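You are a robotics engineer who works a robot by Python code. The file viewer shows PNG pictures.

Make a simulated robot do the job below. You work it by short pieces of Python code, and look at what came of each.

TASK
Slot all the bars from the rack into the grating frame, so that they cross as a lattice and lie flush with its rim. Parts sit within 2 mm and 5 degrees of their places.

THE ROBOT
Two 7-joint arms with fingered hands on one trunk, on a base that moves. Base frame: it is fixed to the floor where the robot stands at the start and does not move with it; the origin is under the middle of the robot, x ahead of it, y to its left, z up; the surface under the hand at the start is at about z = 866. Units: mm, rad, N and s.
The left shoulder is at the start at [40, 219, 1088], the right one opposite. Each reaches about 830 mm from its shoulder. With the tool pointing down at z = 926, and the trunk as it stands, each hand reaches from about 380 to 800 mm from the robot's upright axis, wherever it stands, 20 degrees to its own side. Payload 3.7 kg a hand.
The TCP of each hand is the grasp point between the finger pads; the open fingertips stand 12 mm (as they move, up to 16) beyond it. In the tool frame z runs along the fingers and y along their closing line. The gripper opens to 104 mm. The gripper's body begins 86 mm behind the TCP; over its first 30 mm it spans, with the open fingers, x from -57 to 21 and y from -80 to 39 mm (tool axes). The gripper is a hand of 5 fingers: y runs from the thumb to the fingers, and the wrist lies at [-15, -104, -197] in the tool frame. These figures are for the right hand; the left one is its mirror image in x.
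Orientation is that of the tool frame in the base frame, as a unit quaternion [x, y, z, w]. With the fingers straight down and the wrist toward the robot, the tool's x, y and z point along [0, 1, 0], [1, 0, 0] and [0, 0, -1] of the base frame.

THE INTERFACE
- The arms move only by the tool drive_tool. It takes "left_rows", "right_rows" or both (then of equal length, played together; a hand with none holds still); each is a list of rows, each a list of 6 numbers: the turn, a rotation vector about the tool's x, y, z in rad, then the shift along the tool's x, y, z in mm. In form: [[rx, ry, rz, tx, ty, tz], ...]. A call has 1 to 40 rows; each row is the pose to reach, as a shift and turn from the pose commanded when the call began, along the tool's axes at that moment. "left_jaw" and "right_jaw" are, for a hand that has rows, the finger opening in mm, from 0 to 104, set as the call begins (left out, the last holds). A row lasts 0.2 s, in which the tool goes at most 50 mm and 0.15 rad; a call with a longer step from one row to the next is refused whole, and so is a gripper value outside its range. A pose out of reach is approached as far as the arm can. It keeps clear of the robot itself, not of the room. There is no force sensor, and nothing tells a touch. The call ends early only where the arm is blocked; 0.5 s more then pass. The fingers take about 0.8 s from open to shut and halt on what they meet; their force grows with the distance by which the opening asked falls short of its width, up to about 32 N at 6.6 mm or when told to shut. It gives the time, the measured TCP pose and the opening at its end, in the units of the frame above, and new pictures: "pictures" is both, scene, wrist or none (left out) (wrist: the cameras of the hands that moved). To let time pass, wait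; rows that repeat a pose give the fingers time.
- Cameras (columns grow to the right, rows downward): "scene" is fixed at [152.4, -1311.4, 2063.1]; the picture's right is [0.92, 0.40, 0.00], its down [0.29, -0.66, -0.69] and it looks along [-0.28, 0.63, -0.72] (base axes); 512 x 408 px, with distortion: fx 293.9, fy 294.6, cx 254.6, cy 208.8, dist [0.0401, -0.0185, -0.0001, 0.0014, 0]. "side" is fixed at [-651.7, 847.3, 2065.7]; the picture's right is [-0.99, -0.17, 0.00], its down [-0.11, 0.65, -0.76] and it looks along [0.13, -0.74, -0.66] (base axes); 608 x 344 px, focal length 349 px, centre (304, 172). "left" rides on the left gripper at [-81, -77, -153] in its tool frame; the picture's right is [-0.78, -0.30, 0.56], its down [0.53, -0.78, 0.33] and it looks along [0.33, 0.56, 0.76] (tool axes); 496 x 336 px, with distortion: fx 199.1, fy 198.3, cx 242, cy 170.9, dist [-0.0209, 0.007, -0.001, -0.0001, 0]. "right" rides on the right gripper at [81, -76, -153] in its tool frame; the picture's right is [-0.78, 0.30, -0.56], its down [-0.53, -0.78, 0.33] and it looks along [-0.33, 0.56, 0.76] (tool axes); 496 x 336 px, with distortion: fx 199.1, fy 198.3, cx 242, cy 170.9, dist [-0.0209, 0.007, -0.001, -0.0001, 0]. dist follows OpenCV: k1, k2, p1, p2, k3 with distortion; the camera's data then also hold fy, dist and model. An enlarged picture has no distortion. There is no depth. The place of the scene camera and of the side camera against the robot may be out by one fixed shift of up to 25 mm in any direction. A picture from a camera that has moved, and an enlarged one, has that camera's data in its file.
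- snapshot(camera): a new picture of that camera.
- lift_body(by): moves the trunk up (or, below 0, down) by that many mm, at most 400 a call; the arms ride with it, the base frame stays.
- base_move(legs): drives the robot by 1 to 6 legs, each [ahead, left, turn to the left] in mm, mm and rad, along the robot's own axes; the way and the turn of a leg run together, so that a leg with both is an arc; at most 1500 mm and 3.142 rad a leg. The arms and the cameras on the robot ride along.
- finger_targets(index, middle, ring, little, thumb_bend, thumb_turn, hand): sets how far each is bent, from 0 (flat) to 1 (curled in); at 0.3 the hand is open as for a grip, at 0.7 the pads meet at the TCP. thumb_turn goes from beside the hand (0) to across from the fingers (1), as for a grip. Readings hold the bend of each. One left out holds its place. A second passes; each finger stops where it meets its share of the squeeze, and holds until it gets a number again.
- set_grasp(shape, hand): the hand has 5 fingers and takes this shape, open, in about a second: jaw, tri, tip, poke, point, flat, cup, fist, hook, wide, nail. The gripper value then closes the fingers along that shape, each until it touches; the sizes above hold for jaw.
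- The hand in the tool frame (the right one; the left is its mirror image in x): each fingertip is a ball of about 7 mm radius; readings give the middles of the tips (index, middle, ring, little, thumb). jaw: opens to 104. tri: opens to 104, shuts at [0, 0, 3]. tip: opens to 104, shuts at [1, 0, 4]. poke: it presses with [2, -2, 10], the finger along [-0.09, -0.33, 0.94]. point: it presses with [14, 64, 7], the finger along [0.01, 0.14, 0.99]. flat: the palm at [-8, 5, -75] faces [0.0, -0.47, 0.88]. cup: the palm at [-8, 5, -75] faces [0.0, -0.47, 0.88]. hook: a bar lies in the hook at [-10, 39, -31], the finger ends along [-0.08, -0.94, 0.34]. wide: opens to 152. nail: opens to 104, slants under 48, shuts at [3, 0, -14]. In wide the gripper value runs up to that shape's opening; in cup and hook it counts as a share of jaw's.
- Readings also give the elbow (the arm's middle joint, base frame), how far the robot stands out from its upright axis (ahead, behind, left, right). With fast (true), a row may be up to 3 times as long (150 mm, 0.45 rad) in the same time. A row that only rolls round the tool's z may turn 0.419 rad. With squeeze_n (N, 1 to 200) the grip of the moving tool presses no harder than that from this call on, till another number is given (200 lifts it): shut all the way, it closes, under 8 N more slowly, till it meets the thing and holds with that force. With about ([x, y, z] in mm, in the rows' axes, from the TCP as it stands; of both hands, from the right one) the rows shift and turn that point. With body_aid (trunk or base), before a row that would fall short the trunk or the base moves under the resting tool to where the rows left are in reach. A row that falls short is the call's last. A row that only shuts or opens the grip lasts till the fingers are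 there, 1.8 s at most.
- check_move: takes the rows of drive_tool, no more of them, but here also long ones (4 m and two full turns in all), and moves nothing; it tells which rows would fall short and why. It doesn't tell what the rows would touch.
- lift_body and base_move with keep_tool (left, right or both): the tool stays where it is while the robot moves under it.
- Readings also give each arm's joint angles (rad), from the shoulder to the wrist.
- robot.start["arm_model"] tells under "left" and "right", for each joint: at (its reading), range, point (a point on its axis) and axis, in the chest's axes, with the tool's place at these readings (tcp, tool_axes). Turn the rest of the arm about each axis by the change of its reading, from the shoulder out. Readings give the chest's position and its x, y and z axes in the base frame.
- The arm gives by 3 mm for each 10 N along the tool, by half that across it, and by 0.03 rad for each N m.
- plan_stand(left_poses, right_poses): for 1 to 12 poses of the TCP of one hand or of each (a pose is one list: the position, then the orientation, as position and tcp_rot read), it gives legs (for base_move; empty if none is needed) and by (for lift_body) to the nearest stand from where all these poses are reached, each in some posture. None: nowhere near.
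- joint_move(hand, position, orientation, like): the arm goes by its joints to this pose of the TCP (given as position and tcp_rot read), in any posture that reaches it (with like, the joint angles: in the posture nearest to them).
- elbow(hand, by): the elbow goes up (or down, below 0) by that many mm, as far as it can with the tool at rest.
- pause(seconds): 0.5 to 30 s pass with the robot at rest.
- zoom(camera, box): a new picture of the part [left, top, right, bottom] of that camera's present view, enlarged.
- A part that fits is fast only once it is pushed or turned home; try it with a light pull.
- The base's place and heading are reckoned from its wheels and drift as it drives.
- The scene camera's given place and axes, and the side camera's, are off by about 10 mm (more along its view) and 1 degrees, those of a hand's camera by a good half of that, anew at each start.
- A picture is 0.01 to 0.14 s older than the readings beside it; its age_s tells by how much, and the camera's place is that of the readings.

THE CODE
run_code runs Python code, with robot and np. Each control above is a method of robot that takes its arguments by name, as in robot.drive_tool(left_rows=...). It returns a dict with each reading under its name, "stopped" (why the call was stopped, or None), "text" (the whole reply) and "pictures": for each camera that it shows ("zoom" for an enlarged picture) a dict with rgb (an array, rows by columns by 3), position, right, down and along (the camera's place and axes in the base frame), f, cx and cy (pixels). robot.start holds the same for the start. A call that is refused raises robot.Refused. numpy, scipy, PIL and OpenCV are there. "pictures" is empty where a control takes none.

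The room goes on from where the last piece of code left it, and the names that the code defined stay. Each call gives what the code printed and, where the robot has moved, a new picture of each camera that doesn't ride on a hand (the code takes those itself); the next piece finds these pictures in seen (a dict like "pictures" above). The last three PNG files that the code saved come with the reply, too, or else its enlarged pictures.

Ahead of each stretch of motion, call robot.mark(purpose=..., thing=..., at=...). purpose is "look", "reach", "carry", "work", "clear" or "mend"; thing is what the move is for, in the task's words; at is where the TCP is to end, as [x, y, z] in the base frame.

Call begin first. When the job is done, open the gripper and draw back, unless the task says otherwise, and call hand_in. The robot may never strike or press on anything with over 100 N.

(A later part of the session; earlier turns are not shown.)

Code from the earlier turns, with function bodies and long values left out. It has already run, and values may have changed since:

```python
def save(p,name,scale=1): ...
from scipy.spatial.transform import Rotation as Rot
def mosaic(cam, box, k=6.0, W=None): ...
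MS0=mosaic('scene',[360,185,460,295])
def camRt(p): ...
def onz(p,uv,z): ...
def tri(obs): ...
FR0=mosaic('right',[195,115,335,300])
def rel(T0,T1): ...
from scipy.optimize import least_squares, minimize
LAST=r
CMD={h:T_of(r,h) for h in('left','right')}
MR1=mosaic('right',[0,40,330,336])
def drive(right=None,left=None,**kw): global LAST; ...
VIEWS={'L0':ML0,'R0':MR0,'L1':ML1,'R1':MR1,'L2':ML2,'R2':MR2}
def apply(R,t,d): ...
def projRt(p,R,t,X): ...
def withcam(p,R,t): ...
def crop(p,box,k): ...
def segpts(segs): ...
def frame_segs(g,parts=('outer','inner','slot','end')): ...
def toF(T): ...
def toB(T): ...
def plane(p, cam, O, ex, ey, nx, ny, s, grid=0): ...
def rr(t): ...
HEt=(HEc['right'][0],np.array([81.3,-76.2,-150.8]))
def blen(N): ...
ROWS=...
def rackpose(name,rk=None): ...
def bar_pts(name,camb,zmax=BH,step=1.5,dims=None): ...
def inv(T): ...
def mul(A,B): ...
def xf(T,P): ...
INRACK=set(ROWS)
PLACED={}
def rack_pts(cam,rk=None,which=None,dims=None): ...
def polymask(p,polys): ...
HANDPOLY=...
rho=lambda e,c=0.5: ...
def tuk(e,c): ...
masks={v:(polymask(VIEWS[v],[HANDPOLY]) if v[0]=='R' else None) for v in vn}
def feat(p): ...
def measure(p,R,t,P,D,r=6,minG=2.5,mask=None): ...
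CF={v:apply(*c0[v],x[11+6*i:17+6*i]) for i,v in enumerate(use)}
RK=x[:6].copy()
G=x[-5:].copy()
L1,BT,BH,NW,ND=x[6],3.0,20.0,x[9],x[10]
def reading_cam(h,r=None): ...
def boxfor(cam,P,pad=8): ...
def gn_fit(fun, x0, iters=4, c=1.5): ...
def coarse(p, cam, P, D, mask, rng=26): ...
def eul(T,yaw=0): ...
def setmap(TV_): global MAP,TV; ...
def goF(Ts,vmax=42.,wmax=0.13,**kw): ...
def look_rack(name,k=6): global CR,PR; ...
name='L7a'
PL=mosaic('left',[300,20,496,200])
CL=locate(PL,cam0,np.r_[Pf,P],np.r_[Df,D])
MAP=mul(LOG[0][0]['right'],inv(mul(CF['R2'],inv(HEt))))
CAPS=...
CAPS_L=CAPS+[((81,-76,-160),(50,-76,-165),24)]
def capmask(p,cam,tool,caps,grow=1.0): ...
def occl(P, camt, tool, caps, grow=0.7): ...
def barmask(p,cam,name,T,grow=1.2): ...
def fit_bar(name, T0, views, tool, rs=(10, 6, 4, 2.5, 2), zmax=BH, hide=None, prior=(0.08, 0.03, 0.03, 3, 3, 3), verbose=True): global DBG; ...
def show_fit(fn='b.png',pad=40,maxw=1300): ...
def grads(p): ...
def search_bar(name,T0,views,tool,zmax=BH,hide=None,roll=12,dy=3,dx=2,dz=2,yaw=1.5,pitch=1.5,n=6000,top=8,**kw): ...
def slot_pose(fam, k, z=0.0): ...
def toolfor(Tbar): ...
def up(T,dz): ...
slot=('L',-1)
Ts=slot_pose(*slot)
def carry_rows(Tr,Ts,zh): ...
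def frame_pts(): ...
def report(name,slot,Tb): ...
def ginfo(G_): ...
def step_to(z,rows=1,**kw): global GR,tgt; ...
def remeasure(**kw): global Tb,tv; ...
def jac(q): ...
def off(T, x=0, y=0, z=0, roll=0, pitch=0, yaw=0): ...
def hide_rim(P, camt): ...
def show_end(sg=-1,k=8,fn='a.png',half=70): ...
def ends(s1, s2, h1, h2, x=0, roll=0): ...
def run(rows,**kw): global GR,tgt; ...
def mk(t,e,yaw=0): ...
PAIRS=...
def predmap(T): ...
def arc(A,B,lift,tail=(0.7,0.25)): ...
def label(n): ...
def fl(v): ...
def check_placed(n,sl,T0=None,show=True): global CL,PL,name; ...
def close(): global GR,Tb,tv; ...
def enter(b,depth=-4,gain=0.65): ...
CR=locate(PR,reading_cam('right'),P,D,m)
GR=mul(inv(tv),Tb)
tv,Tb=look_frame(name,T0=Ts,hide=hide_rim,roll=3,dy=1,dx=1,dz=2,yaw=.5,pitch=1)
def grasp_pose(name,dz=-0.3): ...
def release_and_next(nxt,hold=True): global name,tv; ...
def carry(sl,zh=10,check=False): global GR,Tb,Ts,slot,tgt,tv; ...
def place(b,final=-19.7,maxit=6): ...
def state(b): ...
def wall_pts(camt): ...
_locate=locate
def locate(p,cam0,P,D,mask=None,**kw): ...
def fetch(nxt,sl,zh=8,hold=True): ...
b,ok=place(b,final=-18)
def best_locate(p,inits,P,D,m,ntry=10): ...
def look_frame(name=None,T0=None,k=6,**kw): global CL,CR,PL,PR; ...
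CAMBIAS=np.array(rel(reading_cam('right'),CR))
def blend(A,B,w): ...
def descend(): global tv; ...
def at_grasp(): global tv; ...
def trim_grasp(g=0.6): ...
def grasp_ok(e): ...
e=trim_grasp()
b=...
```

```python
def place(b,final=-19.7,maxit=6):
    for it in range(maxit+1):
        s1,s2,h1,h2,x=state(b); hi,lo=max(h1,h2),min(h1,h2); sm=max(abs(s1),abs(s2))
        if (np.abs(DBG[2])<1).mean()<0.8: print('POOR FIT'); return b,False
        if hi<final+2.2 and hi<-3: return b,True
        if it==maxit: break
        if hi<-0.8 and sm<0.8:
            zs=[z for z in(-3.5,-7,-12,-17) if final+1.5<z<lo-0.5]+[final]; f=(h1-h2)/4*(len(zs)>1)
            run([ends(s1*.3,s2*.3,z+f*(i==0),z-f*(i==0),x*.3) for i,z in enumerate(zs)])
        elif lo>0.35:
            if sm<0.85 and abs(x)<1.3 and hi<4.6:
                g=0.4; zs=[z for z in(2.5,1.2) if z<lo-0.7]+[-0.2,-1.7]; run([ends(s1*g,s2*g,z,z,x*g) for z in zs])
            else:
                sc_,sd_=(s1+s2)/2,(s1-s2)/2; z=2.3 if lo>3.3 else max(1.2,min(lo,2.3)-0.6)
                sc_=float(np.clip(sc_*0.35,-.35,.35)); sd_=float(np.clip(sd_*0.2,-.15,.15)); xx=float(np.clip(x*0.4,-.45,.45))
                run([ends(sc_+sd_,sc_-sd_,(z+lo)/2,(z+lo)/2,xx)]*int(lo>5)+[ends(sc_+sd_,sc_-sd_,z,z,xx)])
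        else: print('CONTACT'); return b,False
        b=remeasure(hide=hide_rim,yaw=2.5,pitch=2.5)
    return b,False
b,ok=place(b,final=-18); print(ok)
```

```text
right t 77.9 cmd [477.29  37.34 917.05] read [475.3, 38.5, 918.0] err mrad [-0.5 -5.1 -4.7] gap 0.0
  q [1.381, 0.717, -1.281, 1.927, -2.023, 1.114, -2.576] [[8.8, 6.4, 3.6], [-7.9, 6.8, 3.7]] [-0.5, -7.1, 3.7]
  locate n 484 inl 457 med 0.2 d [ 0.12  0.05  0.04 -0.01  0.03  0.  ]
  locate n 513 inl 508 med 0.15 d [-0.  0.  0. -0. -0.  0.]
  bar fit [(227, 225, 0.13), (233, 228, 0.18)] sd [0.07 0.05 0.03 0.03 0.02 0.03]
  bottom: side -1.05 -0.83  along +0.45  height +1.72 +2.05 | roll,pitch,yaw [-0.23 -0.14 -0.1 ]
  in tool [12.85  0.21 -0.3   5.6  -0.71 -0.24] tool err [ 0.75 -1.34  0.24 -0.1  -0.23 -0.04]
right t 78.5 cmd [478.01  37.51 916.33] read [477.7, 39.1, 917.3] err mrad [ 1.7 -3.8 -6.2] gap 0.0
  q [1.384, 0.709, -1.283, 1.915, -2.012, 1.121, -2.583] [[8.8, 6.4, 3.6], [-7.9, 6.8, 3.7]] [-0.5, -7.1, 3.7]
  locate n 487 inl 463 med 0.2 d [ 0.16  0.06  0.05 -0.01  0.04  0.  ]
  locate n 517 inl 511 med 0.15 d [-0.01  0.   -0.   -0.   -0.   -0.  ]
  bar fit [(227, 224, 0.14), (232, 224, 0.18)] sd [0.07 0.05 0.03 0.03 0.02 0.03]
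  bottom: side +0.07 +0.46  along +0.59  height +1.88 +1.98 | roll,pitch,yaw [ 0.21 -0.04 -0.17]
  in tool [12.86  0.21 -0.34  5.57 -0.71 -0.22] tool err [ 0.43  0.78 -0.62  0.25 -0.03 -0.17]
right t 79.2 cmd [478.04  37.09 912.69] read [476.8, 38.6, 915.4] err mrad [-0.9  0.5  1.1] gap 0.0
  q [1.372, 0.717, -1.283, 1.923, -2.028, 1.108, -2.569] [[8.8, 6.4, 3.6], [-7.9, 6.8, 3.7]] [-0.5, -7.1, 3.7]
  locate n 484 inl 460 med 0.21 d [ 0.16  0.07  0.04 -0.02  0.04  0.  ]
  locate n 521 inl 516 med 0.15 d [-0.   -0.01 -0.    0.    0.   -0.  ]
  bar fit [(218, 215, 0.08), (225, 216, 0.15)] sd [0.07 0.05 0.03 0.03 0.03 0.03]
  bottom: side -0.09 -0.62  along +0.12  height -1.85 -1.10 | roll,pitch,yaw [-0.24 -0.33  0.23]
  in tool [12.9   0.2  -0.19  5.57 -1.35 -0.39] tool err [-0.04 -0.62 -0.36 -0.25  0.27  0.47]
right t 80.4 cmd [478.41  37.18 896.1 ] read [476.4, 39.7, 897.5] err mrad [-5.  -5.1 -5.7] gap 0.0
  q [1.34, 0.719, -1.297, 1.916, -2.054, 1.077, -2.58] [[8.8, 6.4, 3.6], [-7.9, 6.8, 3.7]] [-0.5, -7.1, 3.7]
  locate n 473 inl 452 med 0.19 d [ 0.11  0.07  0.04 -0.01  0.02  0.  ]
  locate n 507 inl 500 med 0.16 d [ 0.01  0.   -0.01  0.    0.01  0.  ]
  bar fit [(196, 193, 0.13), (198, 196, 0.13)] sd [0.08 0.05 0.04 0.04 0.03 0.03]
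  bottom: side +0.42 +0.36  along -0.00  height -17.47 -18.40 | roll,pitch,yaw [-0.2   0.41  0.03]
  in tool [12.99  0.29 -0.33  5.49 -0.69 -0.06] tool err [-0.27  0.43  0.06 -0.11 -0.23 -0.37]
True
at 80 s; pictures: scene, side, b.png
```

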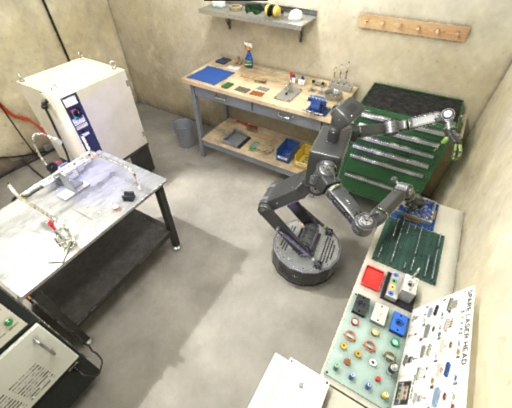

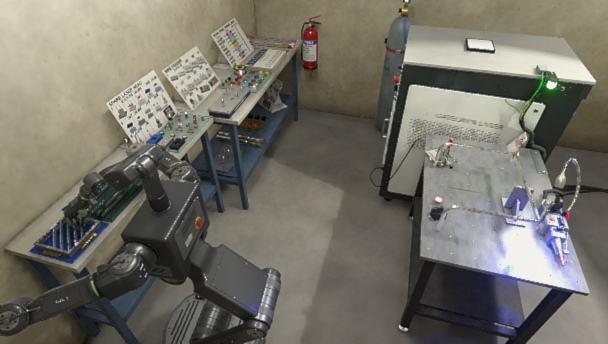

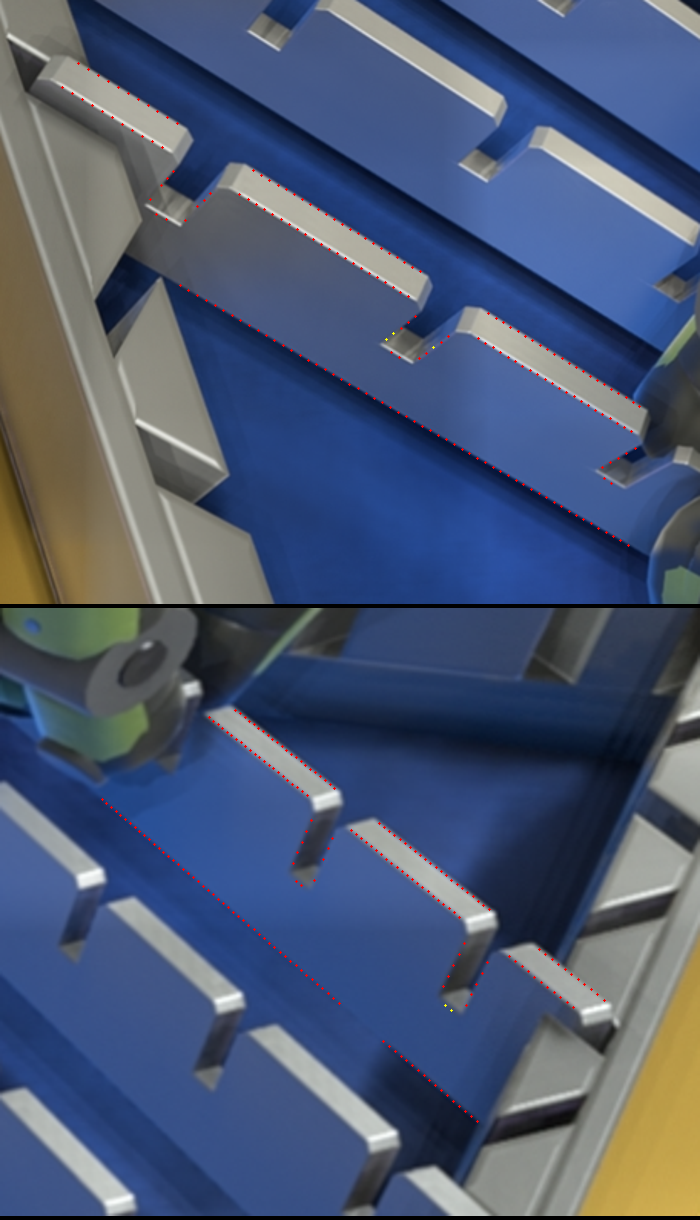

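```python
def rail_pts(cam,rp=None,inrack=None):
    rp=RP if rp is None else rp; S=[]; inrack=INRACK if inrack is None else inrack
    for row in range(1,10):
        u=RK[0]+(row-1)*RK[1]
        if u<cam[1][0]+15: continue
        S.append(((u-rp[0],-132,rp[2]),(u-rp[0],-426,rp[2]),30)); S.append(((u-rp[1],-132,rp[2]),(u-rp[1],-426,rp[2]),30))
    S.append(((rp[3],-123,-30),(rp[3],-435,-30),50)); S.append(((-108,rp[4],-30),(158,rp[4],-30),50)); S.append(((-108,rp[5],-30),(158,rp[5],-30),50))
    P,D=segpts(S); k=np.ones(len(P),bool); c=cam[1]
    for n in inrack:
        T=rackpose(n); Ti=inv(T); a=xf(Ti,P); cc=xf(Ti,c)
        for yy in(-2,2):
            u=(yy-a[:,1])/(cc[1]-a[:,1]+1e-9); q=a+(cc-a)*u[:,None]; k&=~((u>0.004)&(u<1)&(q[:,2]>-1.5)&(np.abs(q[:,0])<blen(int(n[1]))/2+1))
    return P,D,k
RP=np.array([4.8,1.8,-24.0,162.3,-119.7,-438.5])
for r_ in(5,3,2):
    M={}
    for v in('R0','R1','R2'):
        P,D,k=rail_pts(CF[v],inrack=set(ROWS)); m,n,w=measure(VIEWS[v],*CF[v],P,D,r=r_,mask=masks[v]); M[v]=(m,n,w*k)
    s=least_squares(lambda x:np.concatenate([M[v][2]*rho(((projRt(VIEWS[v],*CF[v],rail_pts(CF[v],x,set())[0])-M[v][0])*M[v][1]).sum(1)) for v in M]+[[(x[2]+24)*30]]),RP); RP=s.x
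print(RP,[(M[v][2]>0).sum() for v in M])
RACKBIAS=np.array([2.6e-3,0,-0.4e-3,0,-1.1,0.5])
def look_rack(name,k=6):
    global PR,CR
    cam0=reading_cam('right'); T=rackpose(name); P,D=rack_pts(cam0); Pf,Df=frame_segs(G,('outer','inner')); Pr,Dr,kk=rail_pts(cam0); P=np.r_[P,Pf,Pr[kk]];D=np.r_[D,Df,Dr[kk]]
    PR=mosaic('right',[60,40,310,270],k); cam1=apply(*cam0,RACKBIAS); m=polymask(PR,[HANDPOLY])
    if name not in INRACK: m|=barmask(PR,cam1,name,mul(mul(cam1,inv(HEt)),GR),5)
    def sc(c_):
        mm,n,w=measure(PR,*c_,P,D,r=2,mask=m); return (w*np.exp(-0.5*(((projRt(PR,*c_,P)-mm)*n).sum(1)/0.5)**2)).sum()
    CR=max([_locate(PR,c_,P,D,m,verbose=False,docoarse=dc,rs=rs_) for c_ in(cam0,cam1) for dc,rs_ in((True,(9,6,4,2.5,2)),(True,(4,3,2)),(False,(8,5,3,2)))],key=sc)
    tv=mul(CR,inv(HEt)); print('  rack fix score %d'%sc(CR),'vs readings',np.array(rel(cam1,CR))*[1e3,1e3,1e3,1,1,1],' bar in tool',xf(inv(tv),T[1])); return tv
FING={'closed':[((8.7,6.3,3.7),(11,16,-11),7.3,8.5),((-8.7,6.5,3.7),(-8.7,22,-5.3),7.3,8.6),((0,-7,2.7),(0,-17,-17),7.8,9)],
      'open':[((8.7,11.5,4),(11,20.5,-12),7.3,8.5),((-9,12,4.2),(-9,25.7,-6.7),7.3,8.6),((0,-13.3,3),(0,-21,-18),7.8,9)]}
def clearance(tool,skip=None):
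    out=1e9
    for caps in FING.values():
        for a,b_,r0,r1 in caps:
            u=np.linspace(0,1,7); Q=xf(tool,np.array(a)+(np.array(b_)-np.array(a))*u[:,None]); r=r0+(r1-r0)*u
            m=np.abs(Q[:,:2]).max(1); d=np.hypot(np.maximum(G[2]-m,0),np.maximum(Q[:,2],0))-r; out=min(out,d.min())
            for n,(sl,T) in PLACED.items():
                if n==skip: continue
                q=xf(inv(slot_pose(*sl)),Q); d=np.linalg.norm(np.stack([np.maximum(np.abs(q[:,0])-blen(int(n[1]))/2,0),np.maximum(np.abs(q[:,1])-1.9,0),np.maximum(-q[:,2],0)],1),axis=1)-r; out=min(out,d.min())
    return out
def max_depth(margin=0.8):
    G_=mul(inv(tv),Tb)
    for z in np.arange(-4,-19.8,-0.25):
        if clearance(mul(up(Ts,BH+z),inv(G_)),name)<margin: return z+0.25
    return -19.7
print('max depth now',max_depth())
def fetch(nxt,sl,zh=8,hold=True):
    prev=(name,slot); release_and_next(nxt,hold); check_placed(*prev); e=descend()
    if not grasp_ok(e):
        if np.abs(e[:3]).max()<3 and np.abs(e[3:]).max()<1: e=trim_grasp()
        if not grasp_ok(e): print('GRASP OFF'); return None
    close(); return carry(sl,zh,check=True)
b=fetch('L3a',('L',-3),7); print('max depth',max_depth())
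```

```text
[   5.15    1.52  -23.88  164.12 -117.8  -440.37] [np.int64(580), np.int64(456), np.int64(250)]
max depth now -15.5
right t 82.1 cmd [478.41  37.18 911.64] read [477.2, 37.9, 912.7] err mrad [-5.  -5.1 -5.7] gap 8.4
right t 84.8 cmd [ 485.04 -104.17  898.82] read [483.5, -102.4, 901.5] err mrad [-0.5 -1.3 -2. ] gap 8.4
  rack fix score 321 vs readings [-5.72 -3.29  0.69  0.32  0.68  0.06]  bar in tool [12.56 -1.72 15.7 ]
  hover err [ 0.42 -0.27 -1.16  0.26 -0.07  0.08]
  bar fit [(344, 339, 0.09)] sd [0.15 0.1  0.08 0.25 0.22 0.24]
  placed L5b  bottom: side +0.20 +0.31  along -0.53  height -20.13 -20.13 | roll,pitch,yaw [ 0.13  0.   -0.05]
right t 85.9 cmd [ 485.29 -104.42  883.2 ] read [485.2, -102.7, 883.9] err mrad [-3.3  1.1 -0.9] gap 8.4
  rack fix score 338 vs readings [ 0.22 -3.48  1.25  1.84  0.51 -0.17]  bar in tool [12.88 -0.16 -1.38]
  grasp err [ 0.09  0.19  1.15 -0.3   0.3   0.07] [[8.8, 12.6, 3.7], [-8.3, 10.4, 3.3]] [-0.2, -11.9, 2.4]
right t 87.0 cmd [ 485.29 -104.42  883.2 ] read [484.7, -102.6, 884.3] err mrad [-3.3  1.1 -0.9] gap 0.1
  tips [[8.7, 7.5, 4.5], [-9.5, 6.7, 4.2]] [-0.3, -7.5, 2.2]
  rack fix score 316 vs readings [-1.31 -1.71 -0.88  1.33  0.33 -0.2 ]  bar in tool [12.75  0.44 -1.07]
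  bar fit [(99, 99, 0.1)] sd [0.54 0.57 0.41 0.13 0.38 0.53]
  bar in rack [-0.2   0.69 -0.58  0.23 -0.7  -0.03] in tool [12.55  1.21 -1.54  8.48 -0.83 -0.1 ]
right t 88.2 cmd [ 484.67 -104.16  915.46] read [482.7, -101.7, 917.8] err mrad [-1.4  0.4 -2.3] gap 0.1
  rack fix score 307 vs readings [-0.39 -4.07  3.45  1.38  1.1  -0.37]  bar in tool [11.66 -3.29 32.04]
  bar fit [(162, 156, 0.12)] sd [0.13 0.34 0.22 0.09 0.2  0.31]
  lifted, in tool [12.83  0.66 -2.    7.1  -0.47 -0.41]
right t 90.4 cmd [457.89  21.78 919.92] read [456.7, 23.8, 921.3] err mrad [-1.1 -7.  -1.1] gap 0.1
  q [1.358, 0.796, -1.257, 2.033, -2.046, 1.115, -2.543] [[8.4, 6.1, 4.1], [-7.7, 6.6, 3.2]] [-0.3, -7.5, 2.2]
  locate n 476 inl 455 med 0.2 d [ 0.13  0.02  0.11 -0.01  0.03  0.01]
  locate n 503 inl 492 med 0.15 d [ 0.   -0.03 -0.    0.01  0.   -0.  ]
  bar fit [(155, 150, 0.12), (151, 147, 0.14)] sd [0.09 0.08 0.06 0.03 0.03 0.03]
  bottom: side +0.87 +1.10  along +0.42  height +6.97 +7.25 | roll,pitch,yaw [-0.24 -0.21 -0.17]
  in tool [12.79  0.78 -1.79  7.01 -0.41 -0.58] tool err [ 0.54  0.8  -0.26 -0.16 -0.26 -0.03]
max depth -7.25
at 90 s; pictures: scene, side, a.png, b.png
```

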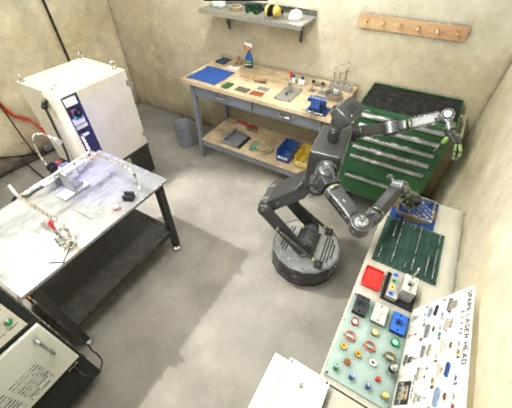

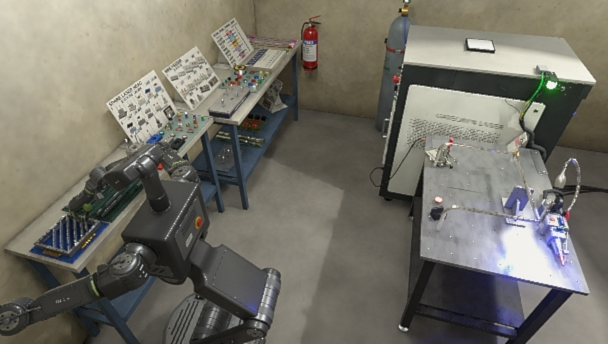

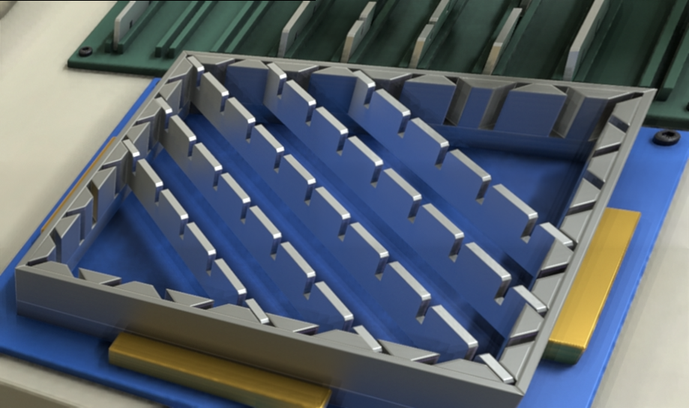

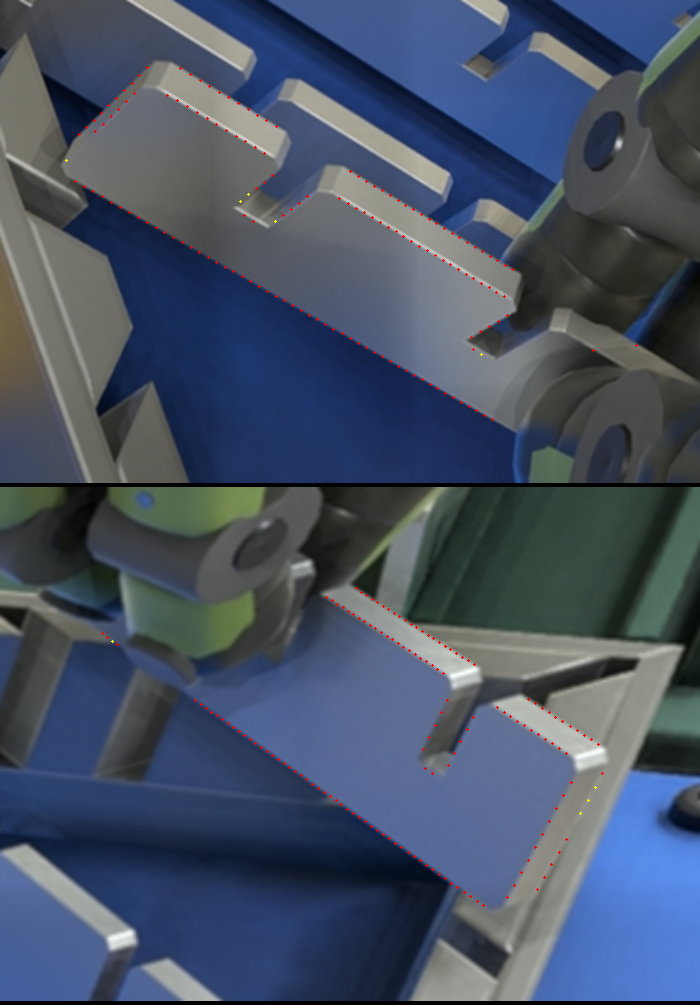

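```python
def let_go(jaw=9):
    global tv,Tb
    robot.mark(purpose='clear',thing=label(name),at=fl(CMD['right'][1]))
    T1=Tb; r=drive(right=[CMD['right']],right_jaw=jaw)
    tv,_=look_frame(None); views=[(PR,CR,CAPS),(PL,CL,CAPS_L)]; best=None
    for z in(0,(T1[1][2])/2,T1[1][2]):
        T=search_bar(name,up(Ts,z),views,tv,hide=hide_rim,roll=3,dy=0.8,dx=0.8,dz=3.5,yaw=0.5,pitch=3,verbose=False,prior=(.05,.05,.01,1,1,3)); sc=(DBG[1],DBG[2]); s=float(np.sum(np.concatenate([a[5] for a in DBG[1]])*(np.abs(DBG[2])<0.7)))/max(1,sum((~occl(xf(T,P_),c_[1],tv,cp)&~hide_rim(xf(T,P_),c_[1])).sum() for p_,c_,cp in views for P_ in [bar_pts(name,xf(inv(T),c_[1]),step=1.0)[0]]))
        if best is None or s>best[0]: best=(s,T)
    Tb=fit_bar(name,best[1],views,tv,rs=(2.5,2),hide=hide_rim,prior=(.05,.05,.01,1,1,3)); print('  share %.2f'%best[0],end=''); b=report(name,slot,Tb); show_fit(maxw=700); return b
b,ok=place(b,final=max_depth()); print(ok)
if ok: b=let_go()
```

```text
right t 91.0 cmd [457.6   21.19 915.07] read [456.7, 23.5, 916.5] err mrad [-4.5 -8.6 -3.8] gap 0.1
  q [1.347, 0.799, -1.262, 2.035, -2.056, 1.107, -2.541] [[8.4, 6.1, 4.1], [-7.7, 6.6, 3.2]] [-0.3, -7.5, 2.2]
  locate n 465 inl 447 med 0.22 d [ 0.11  0.02  0.02 -0.01  0.02  0.01]
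  locate n 493 inl 478 med 0.16 d [ 0.01 -0.03  0.    0.01  0.   -0.  ]
  bar fit [(153, 149, 0.11), (149, 147, 0.14)] sd [0.09 0.08 0.06 0.03 0.03 0.03]
  bottom: side +0.11 +0.31  along -0.05  height +1.90 +2.12 | roll,pitch,yaw [-0.22 -0.16 -0.14]
  in tool [12.81  0.77 -1.85  7.03 -0.43 -0.6 ] tool err [-0.19 -0.19  0.3  -0.24 -0.12 -0.11]
right t 92.0 cmd [457.51  21.14 911.32] read [456.0, 25.0, 912.6] err mrad [-2.2  1.6 -6.7] gap 0.1
  q [1.342, 0.799, -1.262, 2.028, -2.046, 1.103, -2.546] [[9.2, 7.1, 3.8], [-9.3, 6.7, 3.6]] [-0.3, -7.5, 2.2]
  locate n 459 inl 437 med 0.21 d [ 0.02 -0.11  0.08  0.02  0.01  0.  ]
  locate n 506 inl 491 med 0.16 d [-0.02 -0.02  0.    0.   -0.01 -0.02]
  bar fit [(132, 127, 0.11), (146, 142, 0.16)] sd [0.1  0.09 0.07 0.04 0.03 0.04]
  bottom: side +0.85 -0.43  along +0.13  height -1.83 -0.07 | roll,pitch,yaw [-0.36 -1.3   0.94]
  in tool [12.97  0.94 -1.49  6.46 -2.24  0.38] tool err [ 0.46 -0.08 -0.99  0.2   0.46 -0.03]
CONTACT
False
at 92 s; pictures: scene, side, b.png
```

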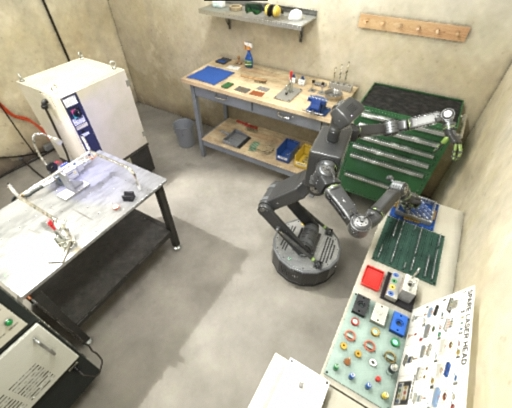

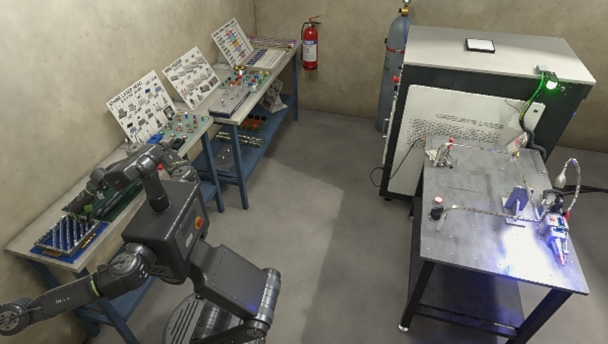

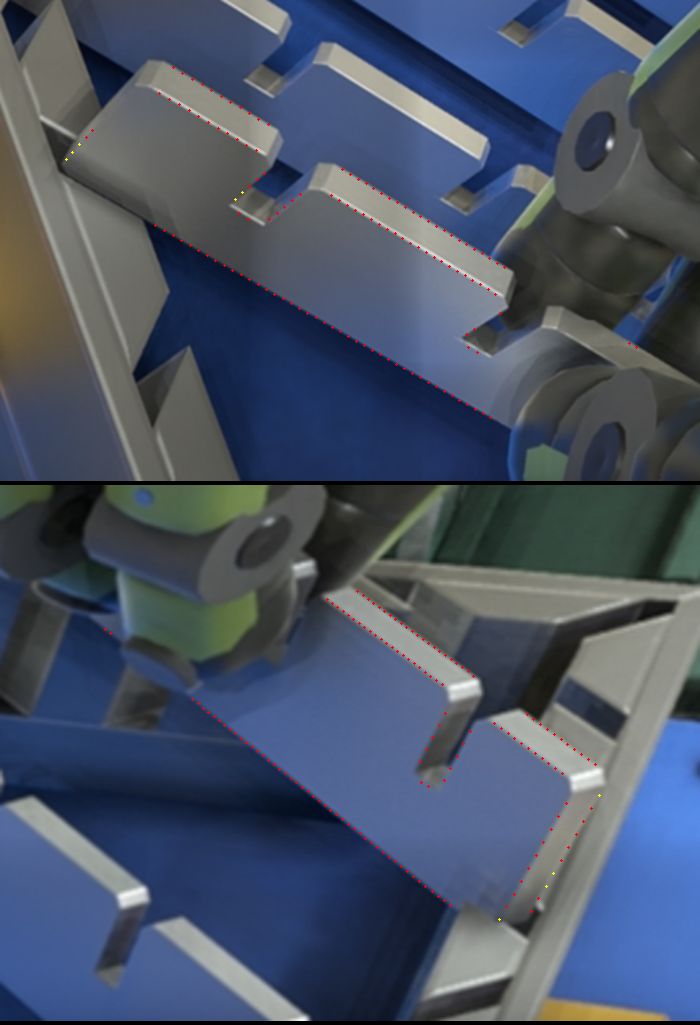

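```python
run([ends(0.8,0.3,-1.8,-0.2),ends(0.6,0.4,-2.1,-1.0),ends(0.4,0.3,-2.6,-2.2)]); b=remeasure(hide=hide_rim,yaw=2.5,pitch=2.5)
```

```text
right t 92.8 cmd [458.14  21.06 909.65] read [455.4, 23.7, 912.5] err mrad [ 2.8 -7.4  1.5] gap 0.1
  q [1.34, 0.798, -1.262, 2.014, -2.023, 1.098, -2.566] [[9.2, 7.1, 3.8], [-9.3, 6.7, 3.6]] [-0.3, -7.5, 2.2]
  locate n 459 inl 435 med 0.23 d [ 0.   -0.06  0.06  0.01  0.    0.  ]
  locate n 503 inl 492 med 0.16 d [ 0.01  0.03 -0.01 -0.01  0.01  0.01]
  bar fit [(129, 123, 0.1), (138, 138, 0.14)] sd [0.1  0.1  0.07 0.05 0.03 0.04]
  bottom: side +0.41 +0.26  along +0.52  height -3.12 -1.89 | roll,pitch,yaw [ 0.22 -0.91  0.11]
  in tool [12.96  0.85 -1.5   6.43 -2.41  0.07] tool err [ 0.72  0.07  0.04  0.24 -0.46  0.29]
at 93 s; pictures: scene, side, b.png
```

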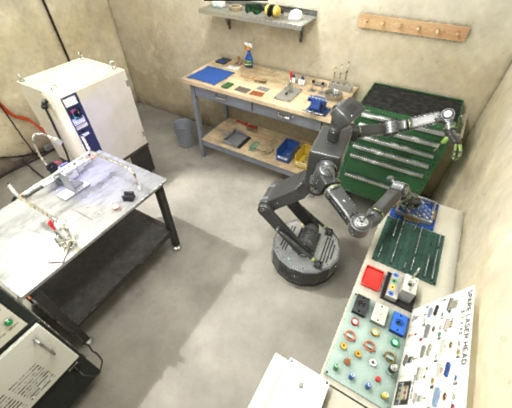

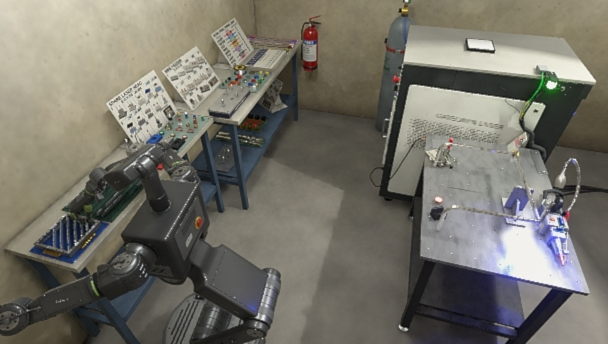

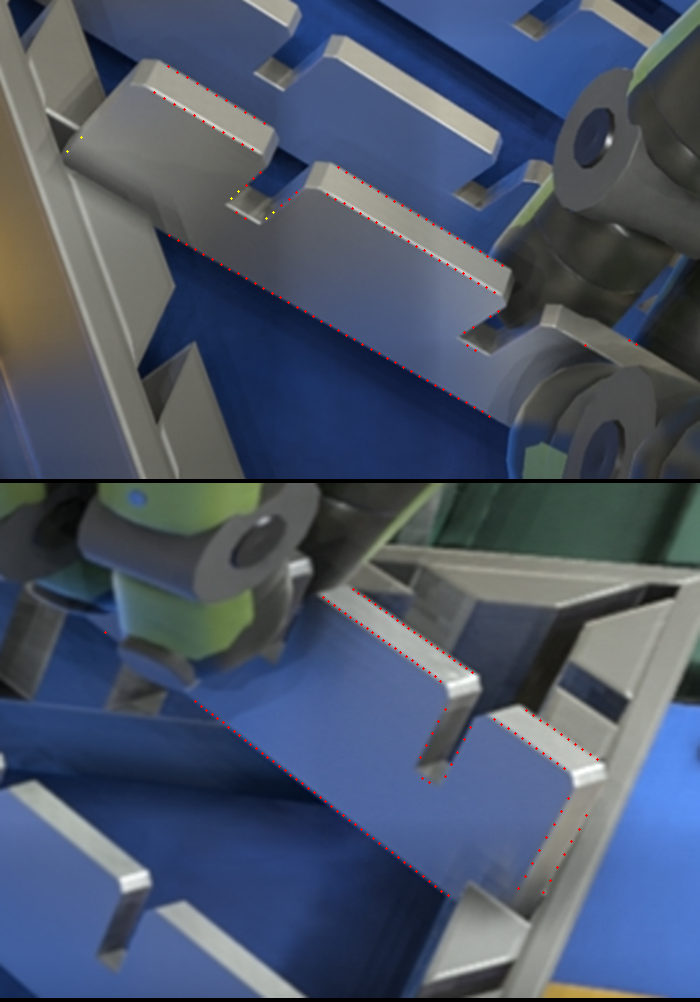

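```python
md=max_depth(0.5); print(md); b,ok=place(b,final=md); print(ok)
if ok: b=let_go()
```

```text
-7.75
right t 93.3 cmd [458.3   20.42 904.2 ] read [456.0, 23.2, 905.8] err mrad [-0.6 -5.8 -8.7] gap 0.1
  q [1.323, 0.806, -1.262, 2.005, -2.011, 1.068, -2.587] [[9.2, 7.1, 3.8], [-9.3, 6.7, 3.6]] [-0.3, -7.5, 2.2]
  locate n 448 inl 422 med 0.27 d [ 0.02 -0.01  0.03  0.    0.    0.  ]
  locate n 501 inl 486 med 0.15 d [-0.01 -0.01  0.01  0.   -0.01 -0.01]
  bar fit [(122, 120, 0.11), (138, 135, 0.17)] sd [0.1  0.09 0.07 0.05 0.03 0.04]
  bottom: side +0.38 +0.34  along -0.31  height -7.96 -8.05 | roll,pitch,yaw [-0.31  0.07  0.03]
  in tool [12.96  0.95 -1.41  6.19 -2.57  0.51] tool err [-0.49  0.12  0.22 -0.06  0.24 -0.43]
True
right t 94.6 cmd [458.3   20.42 904.2 ] read [455.9, 23.2, 905.9] err mrad [ 4.6 -4.1 -5.8] gap 7.7
  bar fit [(107, 103, 0.12), (153, 151, 0.15)] sd [0.12 0.09 0.08 0.05 0.03 0.03]
  share 0.99  bottom: side +0.42 +0.45  along +0.29  height -20.05 -20.04 | roll,pitch,yaw [-0.26 -0.01 -0.03]
at 95 s; pictures: scene, side, b.png
```

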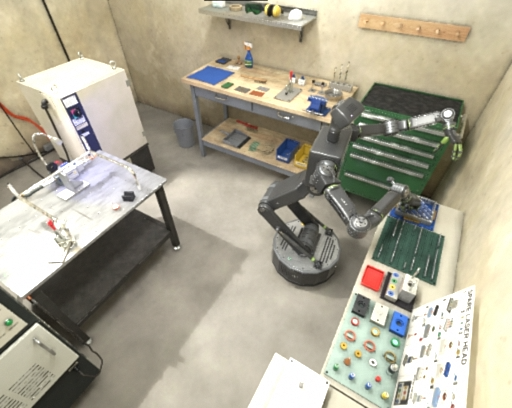

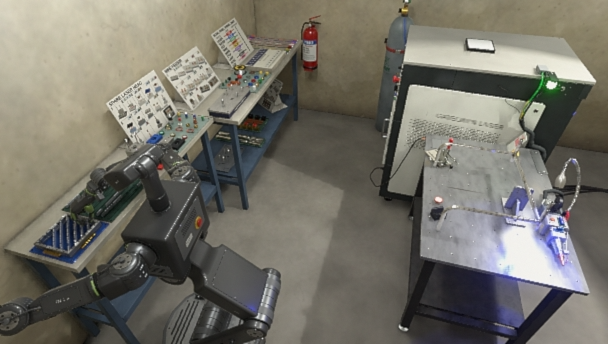

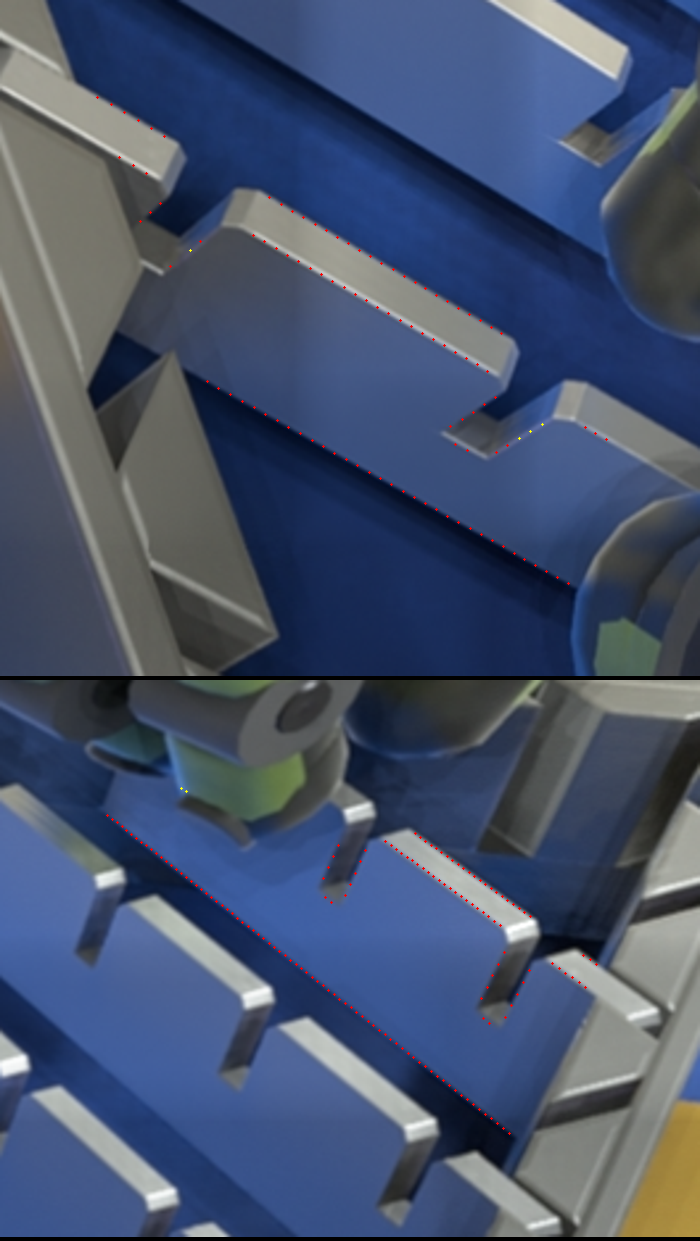

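```python
PLACED[name]=(slot,Tb)
ZS=robot.zoom(camera='scene',box=[370,235,450,310])['pictures']['zoom']; save(ZS,'a.png',2)
ZD=robot.zoom(camera='side',box=[95,120,215,200])['pictures']['zoom']; save(ZD,'b.png',2)
# fixture corners seen in the first right-camera picture, on a few heights
VR0=withcam(FR0,*CF['R0']); VR1=withcam(MR1,*CF['R1'])
for n,uv in(('plate far-left',(273,546)),('plate near-left',(133,826))): print(n,onz(VR0,uv,-27))
print('blue ring',tri([(VR0,(256,778)),(withcam(MS0,*toF(camRt(MS0))),(218,541))]))
```

```text
plate far-left [  95.89 -474.17  -27.  ]
plate near-left [ -32.3  -472.41  -27.  ]
blue ring (array([  -3.94, -496.88,    0.01]), [3.036003106823191, 3.0360031068231828])
at 95 s; pictures: a.png, b.png
```

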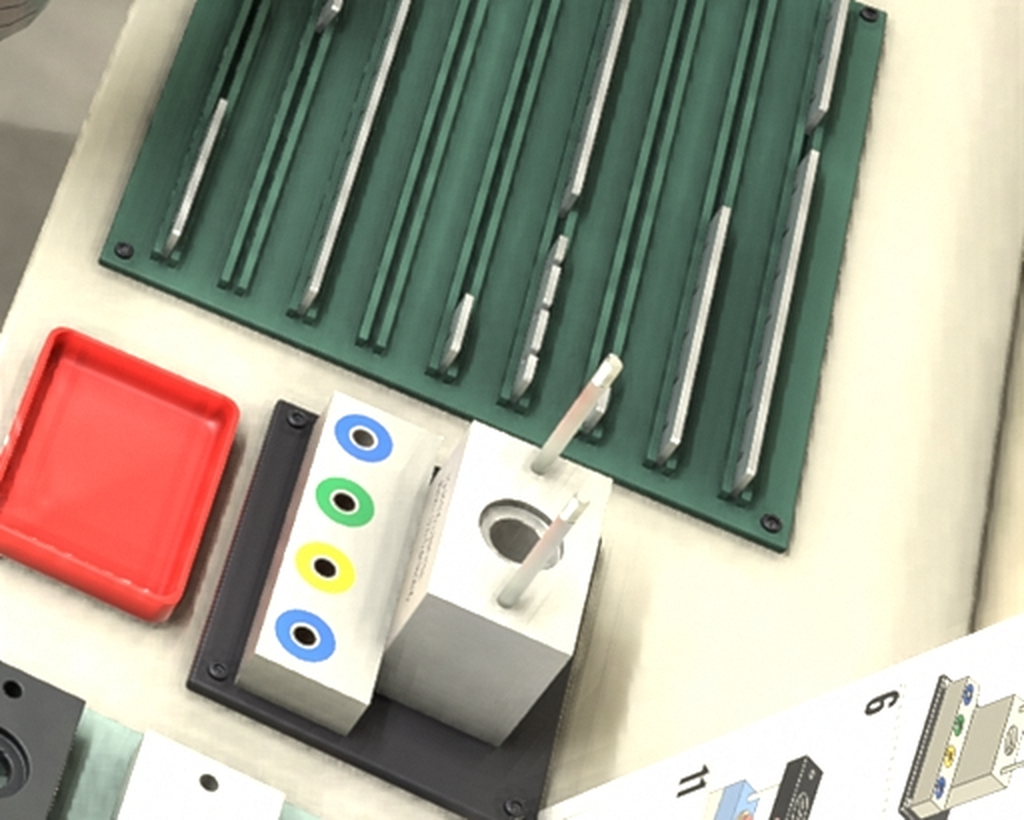

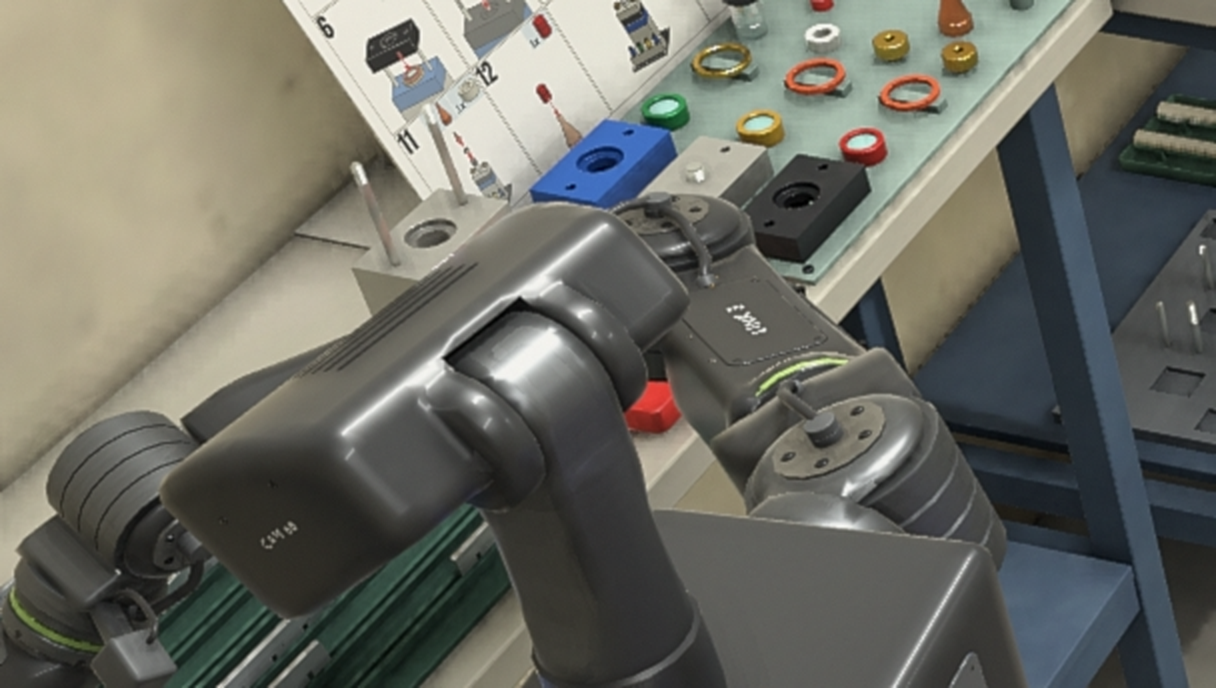

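```python
VS=withcam(ZS,*toF(camRt(ZS))); VD=withcam(ZD,*toF(camRt(ZD)))
for n,a_,b_ in(('pin1 top',(611,361),(357,167)),('pin1 foot',(540,467),(394,261)),('pin2 top',(579,501),(429,108)),('pin2 foot',(507,601),(461,199)),('block corner',(612,479),(353,268))):
    print(n,*tri([(VS,np.array(a_)/2),(VD,np.array(b_)/2)]))
print('screw check',onz(VS,np.array((771,523))/2,-28.5),'true (156.8,-432.8)')
```

```text
pin1 top [  42.7  -519.45  123.31] [3.677738984240793, 3.6777389842409156]
pin1 foot [  44.42 -520.48   51.49] [3.0641830848802205, 3.064183084879985]
pin2 top [  42.96 -586.16  121.65] [4.017449239765824, 4.017449239765608]
pin2 foot [  44.5  -586.62   51.65] [2.832261869773285, 2.8322618697734065]
block corner [  69.07 -510.64   48.6 ] [4.333621789392055, 4.333621789392326]
screw check [ 151.61 -432.2   -28.5 ] true (156.8,-432.8)
at 95 s; pictures: none, as the robot has not moved
```

```python
def place(b,final=None,maxit=6):
    b0=-0.22*float(np.sign(slot[1]))
    for it in range(maxit+1):
        s1,s2,h1,h2,x=state(b); hi,lo=max(h1,h2),min(h1,h2); d1,d2=s1-b0,s2-b0; sm=max(abs(d1),abs(d2)); fin=max_depth(0.5) if final is None else final
        if (np.abs(DBG[2])<1).mean()<0.8: print('POOR FIT'); return b,False
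        if hi<fin+2.0 and hi<-4: return b,True
        if it==maxit: break
        if hi<-0.8 and sm<0.9:
            zs=[z for z in(-3.5,-7,-12,-17) if fin+1.5<z<lo-0.5]+[fin]; f=(h1-h2)/4*(len(zs)>1)
            run([ends(s1*.3,s2*.3,z+f*(i==0),z-f*(i==0),x*.3) for i,z in enumerate(zs)])
        elif lo>0.35:
            if sm<0.85 and abs(x)<1.3 and hi<4.6:
                g=0.4; zs=[z for z in(2.5,1.2) if z<lo-0.7]+[-0.2,-1.7]; run([ends(b0+d1*g,b0+d2*g,z,z,x*g) for z in zs])
            else:
                sc_,sd_=(d1+d2)/2,(d1-d2)/2; z=2.3 if lo>3.3 else max(1.2,min(lo,2.3)-0.6)
                sc_=b0+float(np.clip(sc_*0.35,-.35,.35)); sd_=float(np.clip(sd_*0.2,-.15,.15)); xx=float(np.clip(x*0.4,-.45,.45))
                run([ends(sc_+sd_,sc_-sd_,(z+lo)/2,(z+lo)/2,xx)]*int(lo>5)+[ends(sc_+sd_,sc_-sd_,z,z,xx)])
        else: print('CONTACT'); return b,False
        b=remeasure(hide=hide_rim,yaw=2.5,pitch=2.5)
    return b,False
b=fetch('L3b',('L',3),7,hold=False); print('max depth',max_depth(0.5))
```

```text
right t 95.4 cmd [458.3   20.42 911.31] read [455.2, 24.0, 911.8] err mrad [ 4.6 -4.1 -5.8] gap 7.7
right t 98.4 cmd [ 516.59 -323.2   898.32] read [516.7, -318.9, 899.7] err mrad [-5.4 -3.1 -7.9] gap 7.7
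  rack fix score 474 vs readings [-0.34 -0.62  0.29 -0.94 -0.22 -0.4 ]  bar in tool [10.65 -0.94 14.8 ]
  hover err [ 2.29 -1.07 -0.23  0.04  0.07 -0.14]
  bar fit [(202, 200, 0.07)] sd [0.17 0.15 0.12 0.24 0.23 0.23]
  placed L3a  bottom: side +0.03 +0.10  along -0.08  height -20.38 -20.37 | roll,pitch,yaw [-0.01 -0.   -0.05]
right t 99.4 cmd [ 517.08 -324.69  883.27] read [516.8, -321.7, 886.7] err mrad [-2.2 -3.2  0.6] gap 7.7
  rack fix score 406 vs readings [-0.13 -0.66 -0.48 -1.73 -0.93  0.33]  bar in tool [13.41  0.02  0.29]
  grasp err [-0.45 -0.06 -0.57  0.03  0.07  0.33] [[9.1, 11.8, 4.4], [-8.9, 10.2, 4.1]] [0.3, -12.0, 3.1]
right t 100.5 cmd [ 517.08 -324.69  883.27] read [516.6, -321.8, 886.5] err mrad [-2.2 -3.2  0.6] gap 0.0
  tips [[9.1, 7.5, 4.3], [-8.6, 6.7, 4.1]] [0.0, -6.5, 2.9]
  rack fix score 375 vs readings [ 0.22 -0.78 -0.22 -1.76 -0.76  0.35]  bar in tool [13.58  0.35  0.06]
  bar fit [(105, 101, 0.14)] sd [0.51 0.53 0.35 0.09 0.21 0.35]
  bar in rack [-0.5   0.3  -0.32 -1.23 -0.43 -0.01] in tool [13.09  0.69 -0.22  6.7  -0.52 -0.36]
right t 101.6 cmd [ 516.88 -324.29  915.87] read [515.8, -321.3, 917.7] err mrad [-6.  -0.1 -1.3] gap 0.0
  rack fix score 488 vs readings [ 0.56  0.32  0.44 -0.38 -0.88 -0.85]  bar in tool [12.02 -3.29 32.18]
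  bar fit [(142, 136, 0.09)] sd [0.2  0.64 0.39 0.19 0.37 0.57]
  lifted, in tool [13.18  0.57 -0.33  6.02 -0.53 -0.26]
right t 105.2 cmd [580.88 117.68 921.27] read [580.3, 120.0, 922.0] err mrad [-2.7 -3.5 -4.4] gap 0.0
  q [1.435, 0.332, -1.285, 1.351, -1.991, 1.054, -2.786] [[9.0, 6.4, 3.8], [-8.6, 6.7, 4.1]] [0.0, -6.5, 2.9]
  locate n 262 inl 262 med 0.15 d [-0.45 -0.73 -0.07  0.13 -0.08  0.07]
  locate n 446 inl 428 med 0.19 d [ 0.03  0.03 -0.02 -0.    0.02  0.02]
  bar fit [(158, 157, 0.09), (144, 144, 0.23)] sd [0.09 0.13 0.07 0.03 0.04 0.05]
  bottom: side +1.93 +2.50  along -1.15  height +6.91 +6.47 | roll,pitch,yaw [-0.47  0.33 -0.42]
  in tool [13.2   0.61 -0.36  5.71 -0.18 -0.55] tool err [-1.27  2.    0.54 -0.15  0.01 -0.11]
max depth -8.75
at 105 s; pictures: scene, side, a.png, b.png
```

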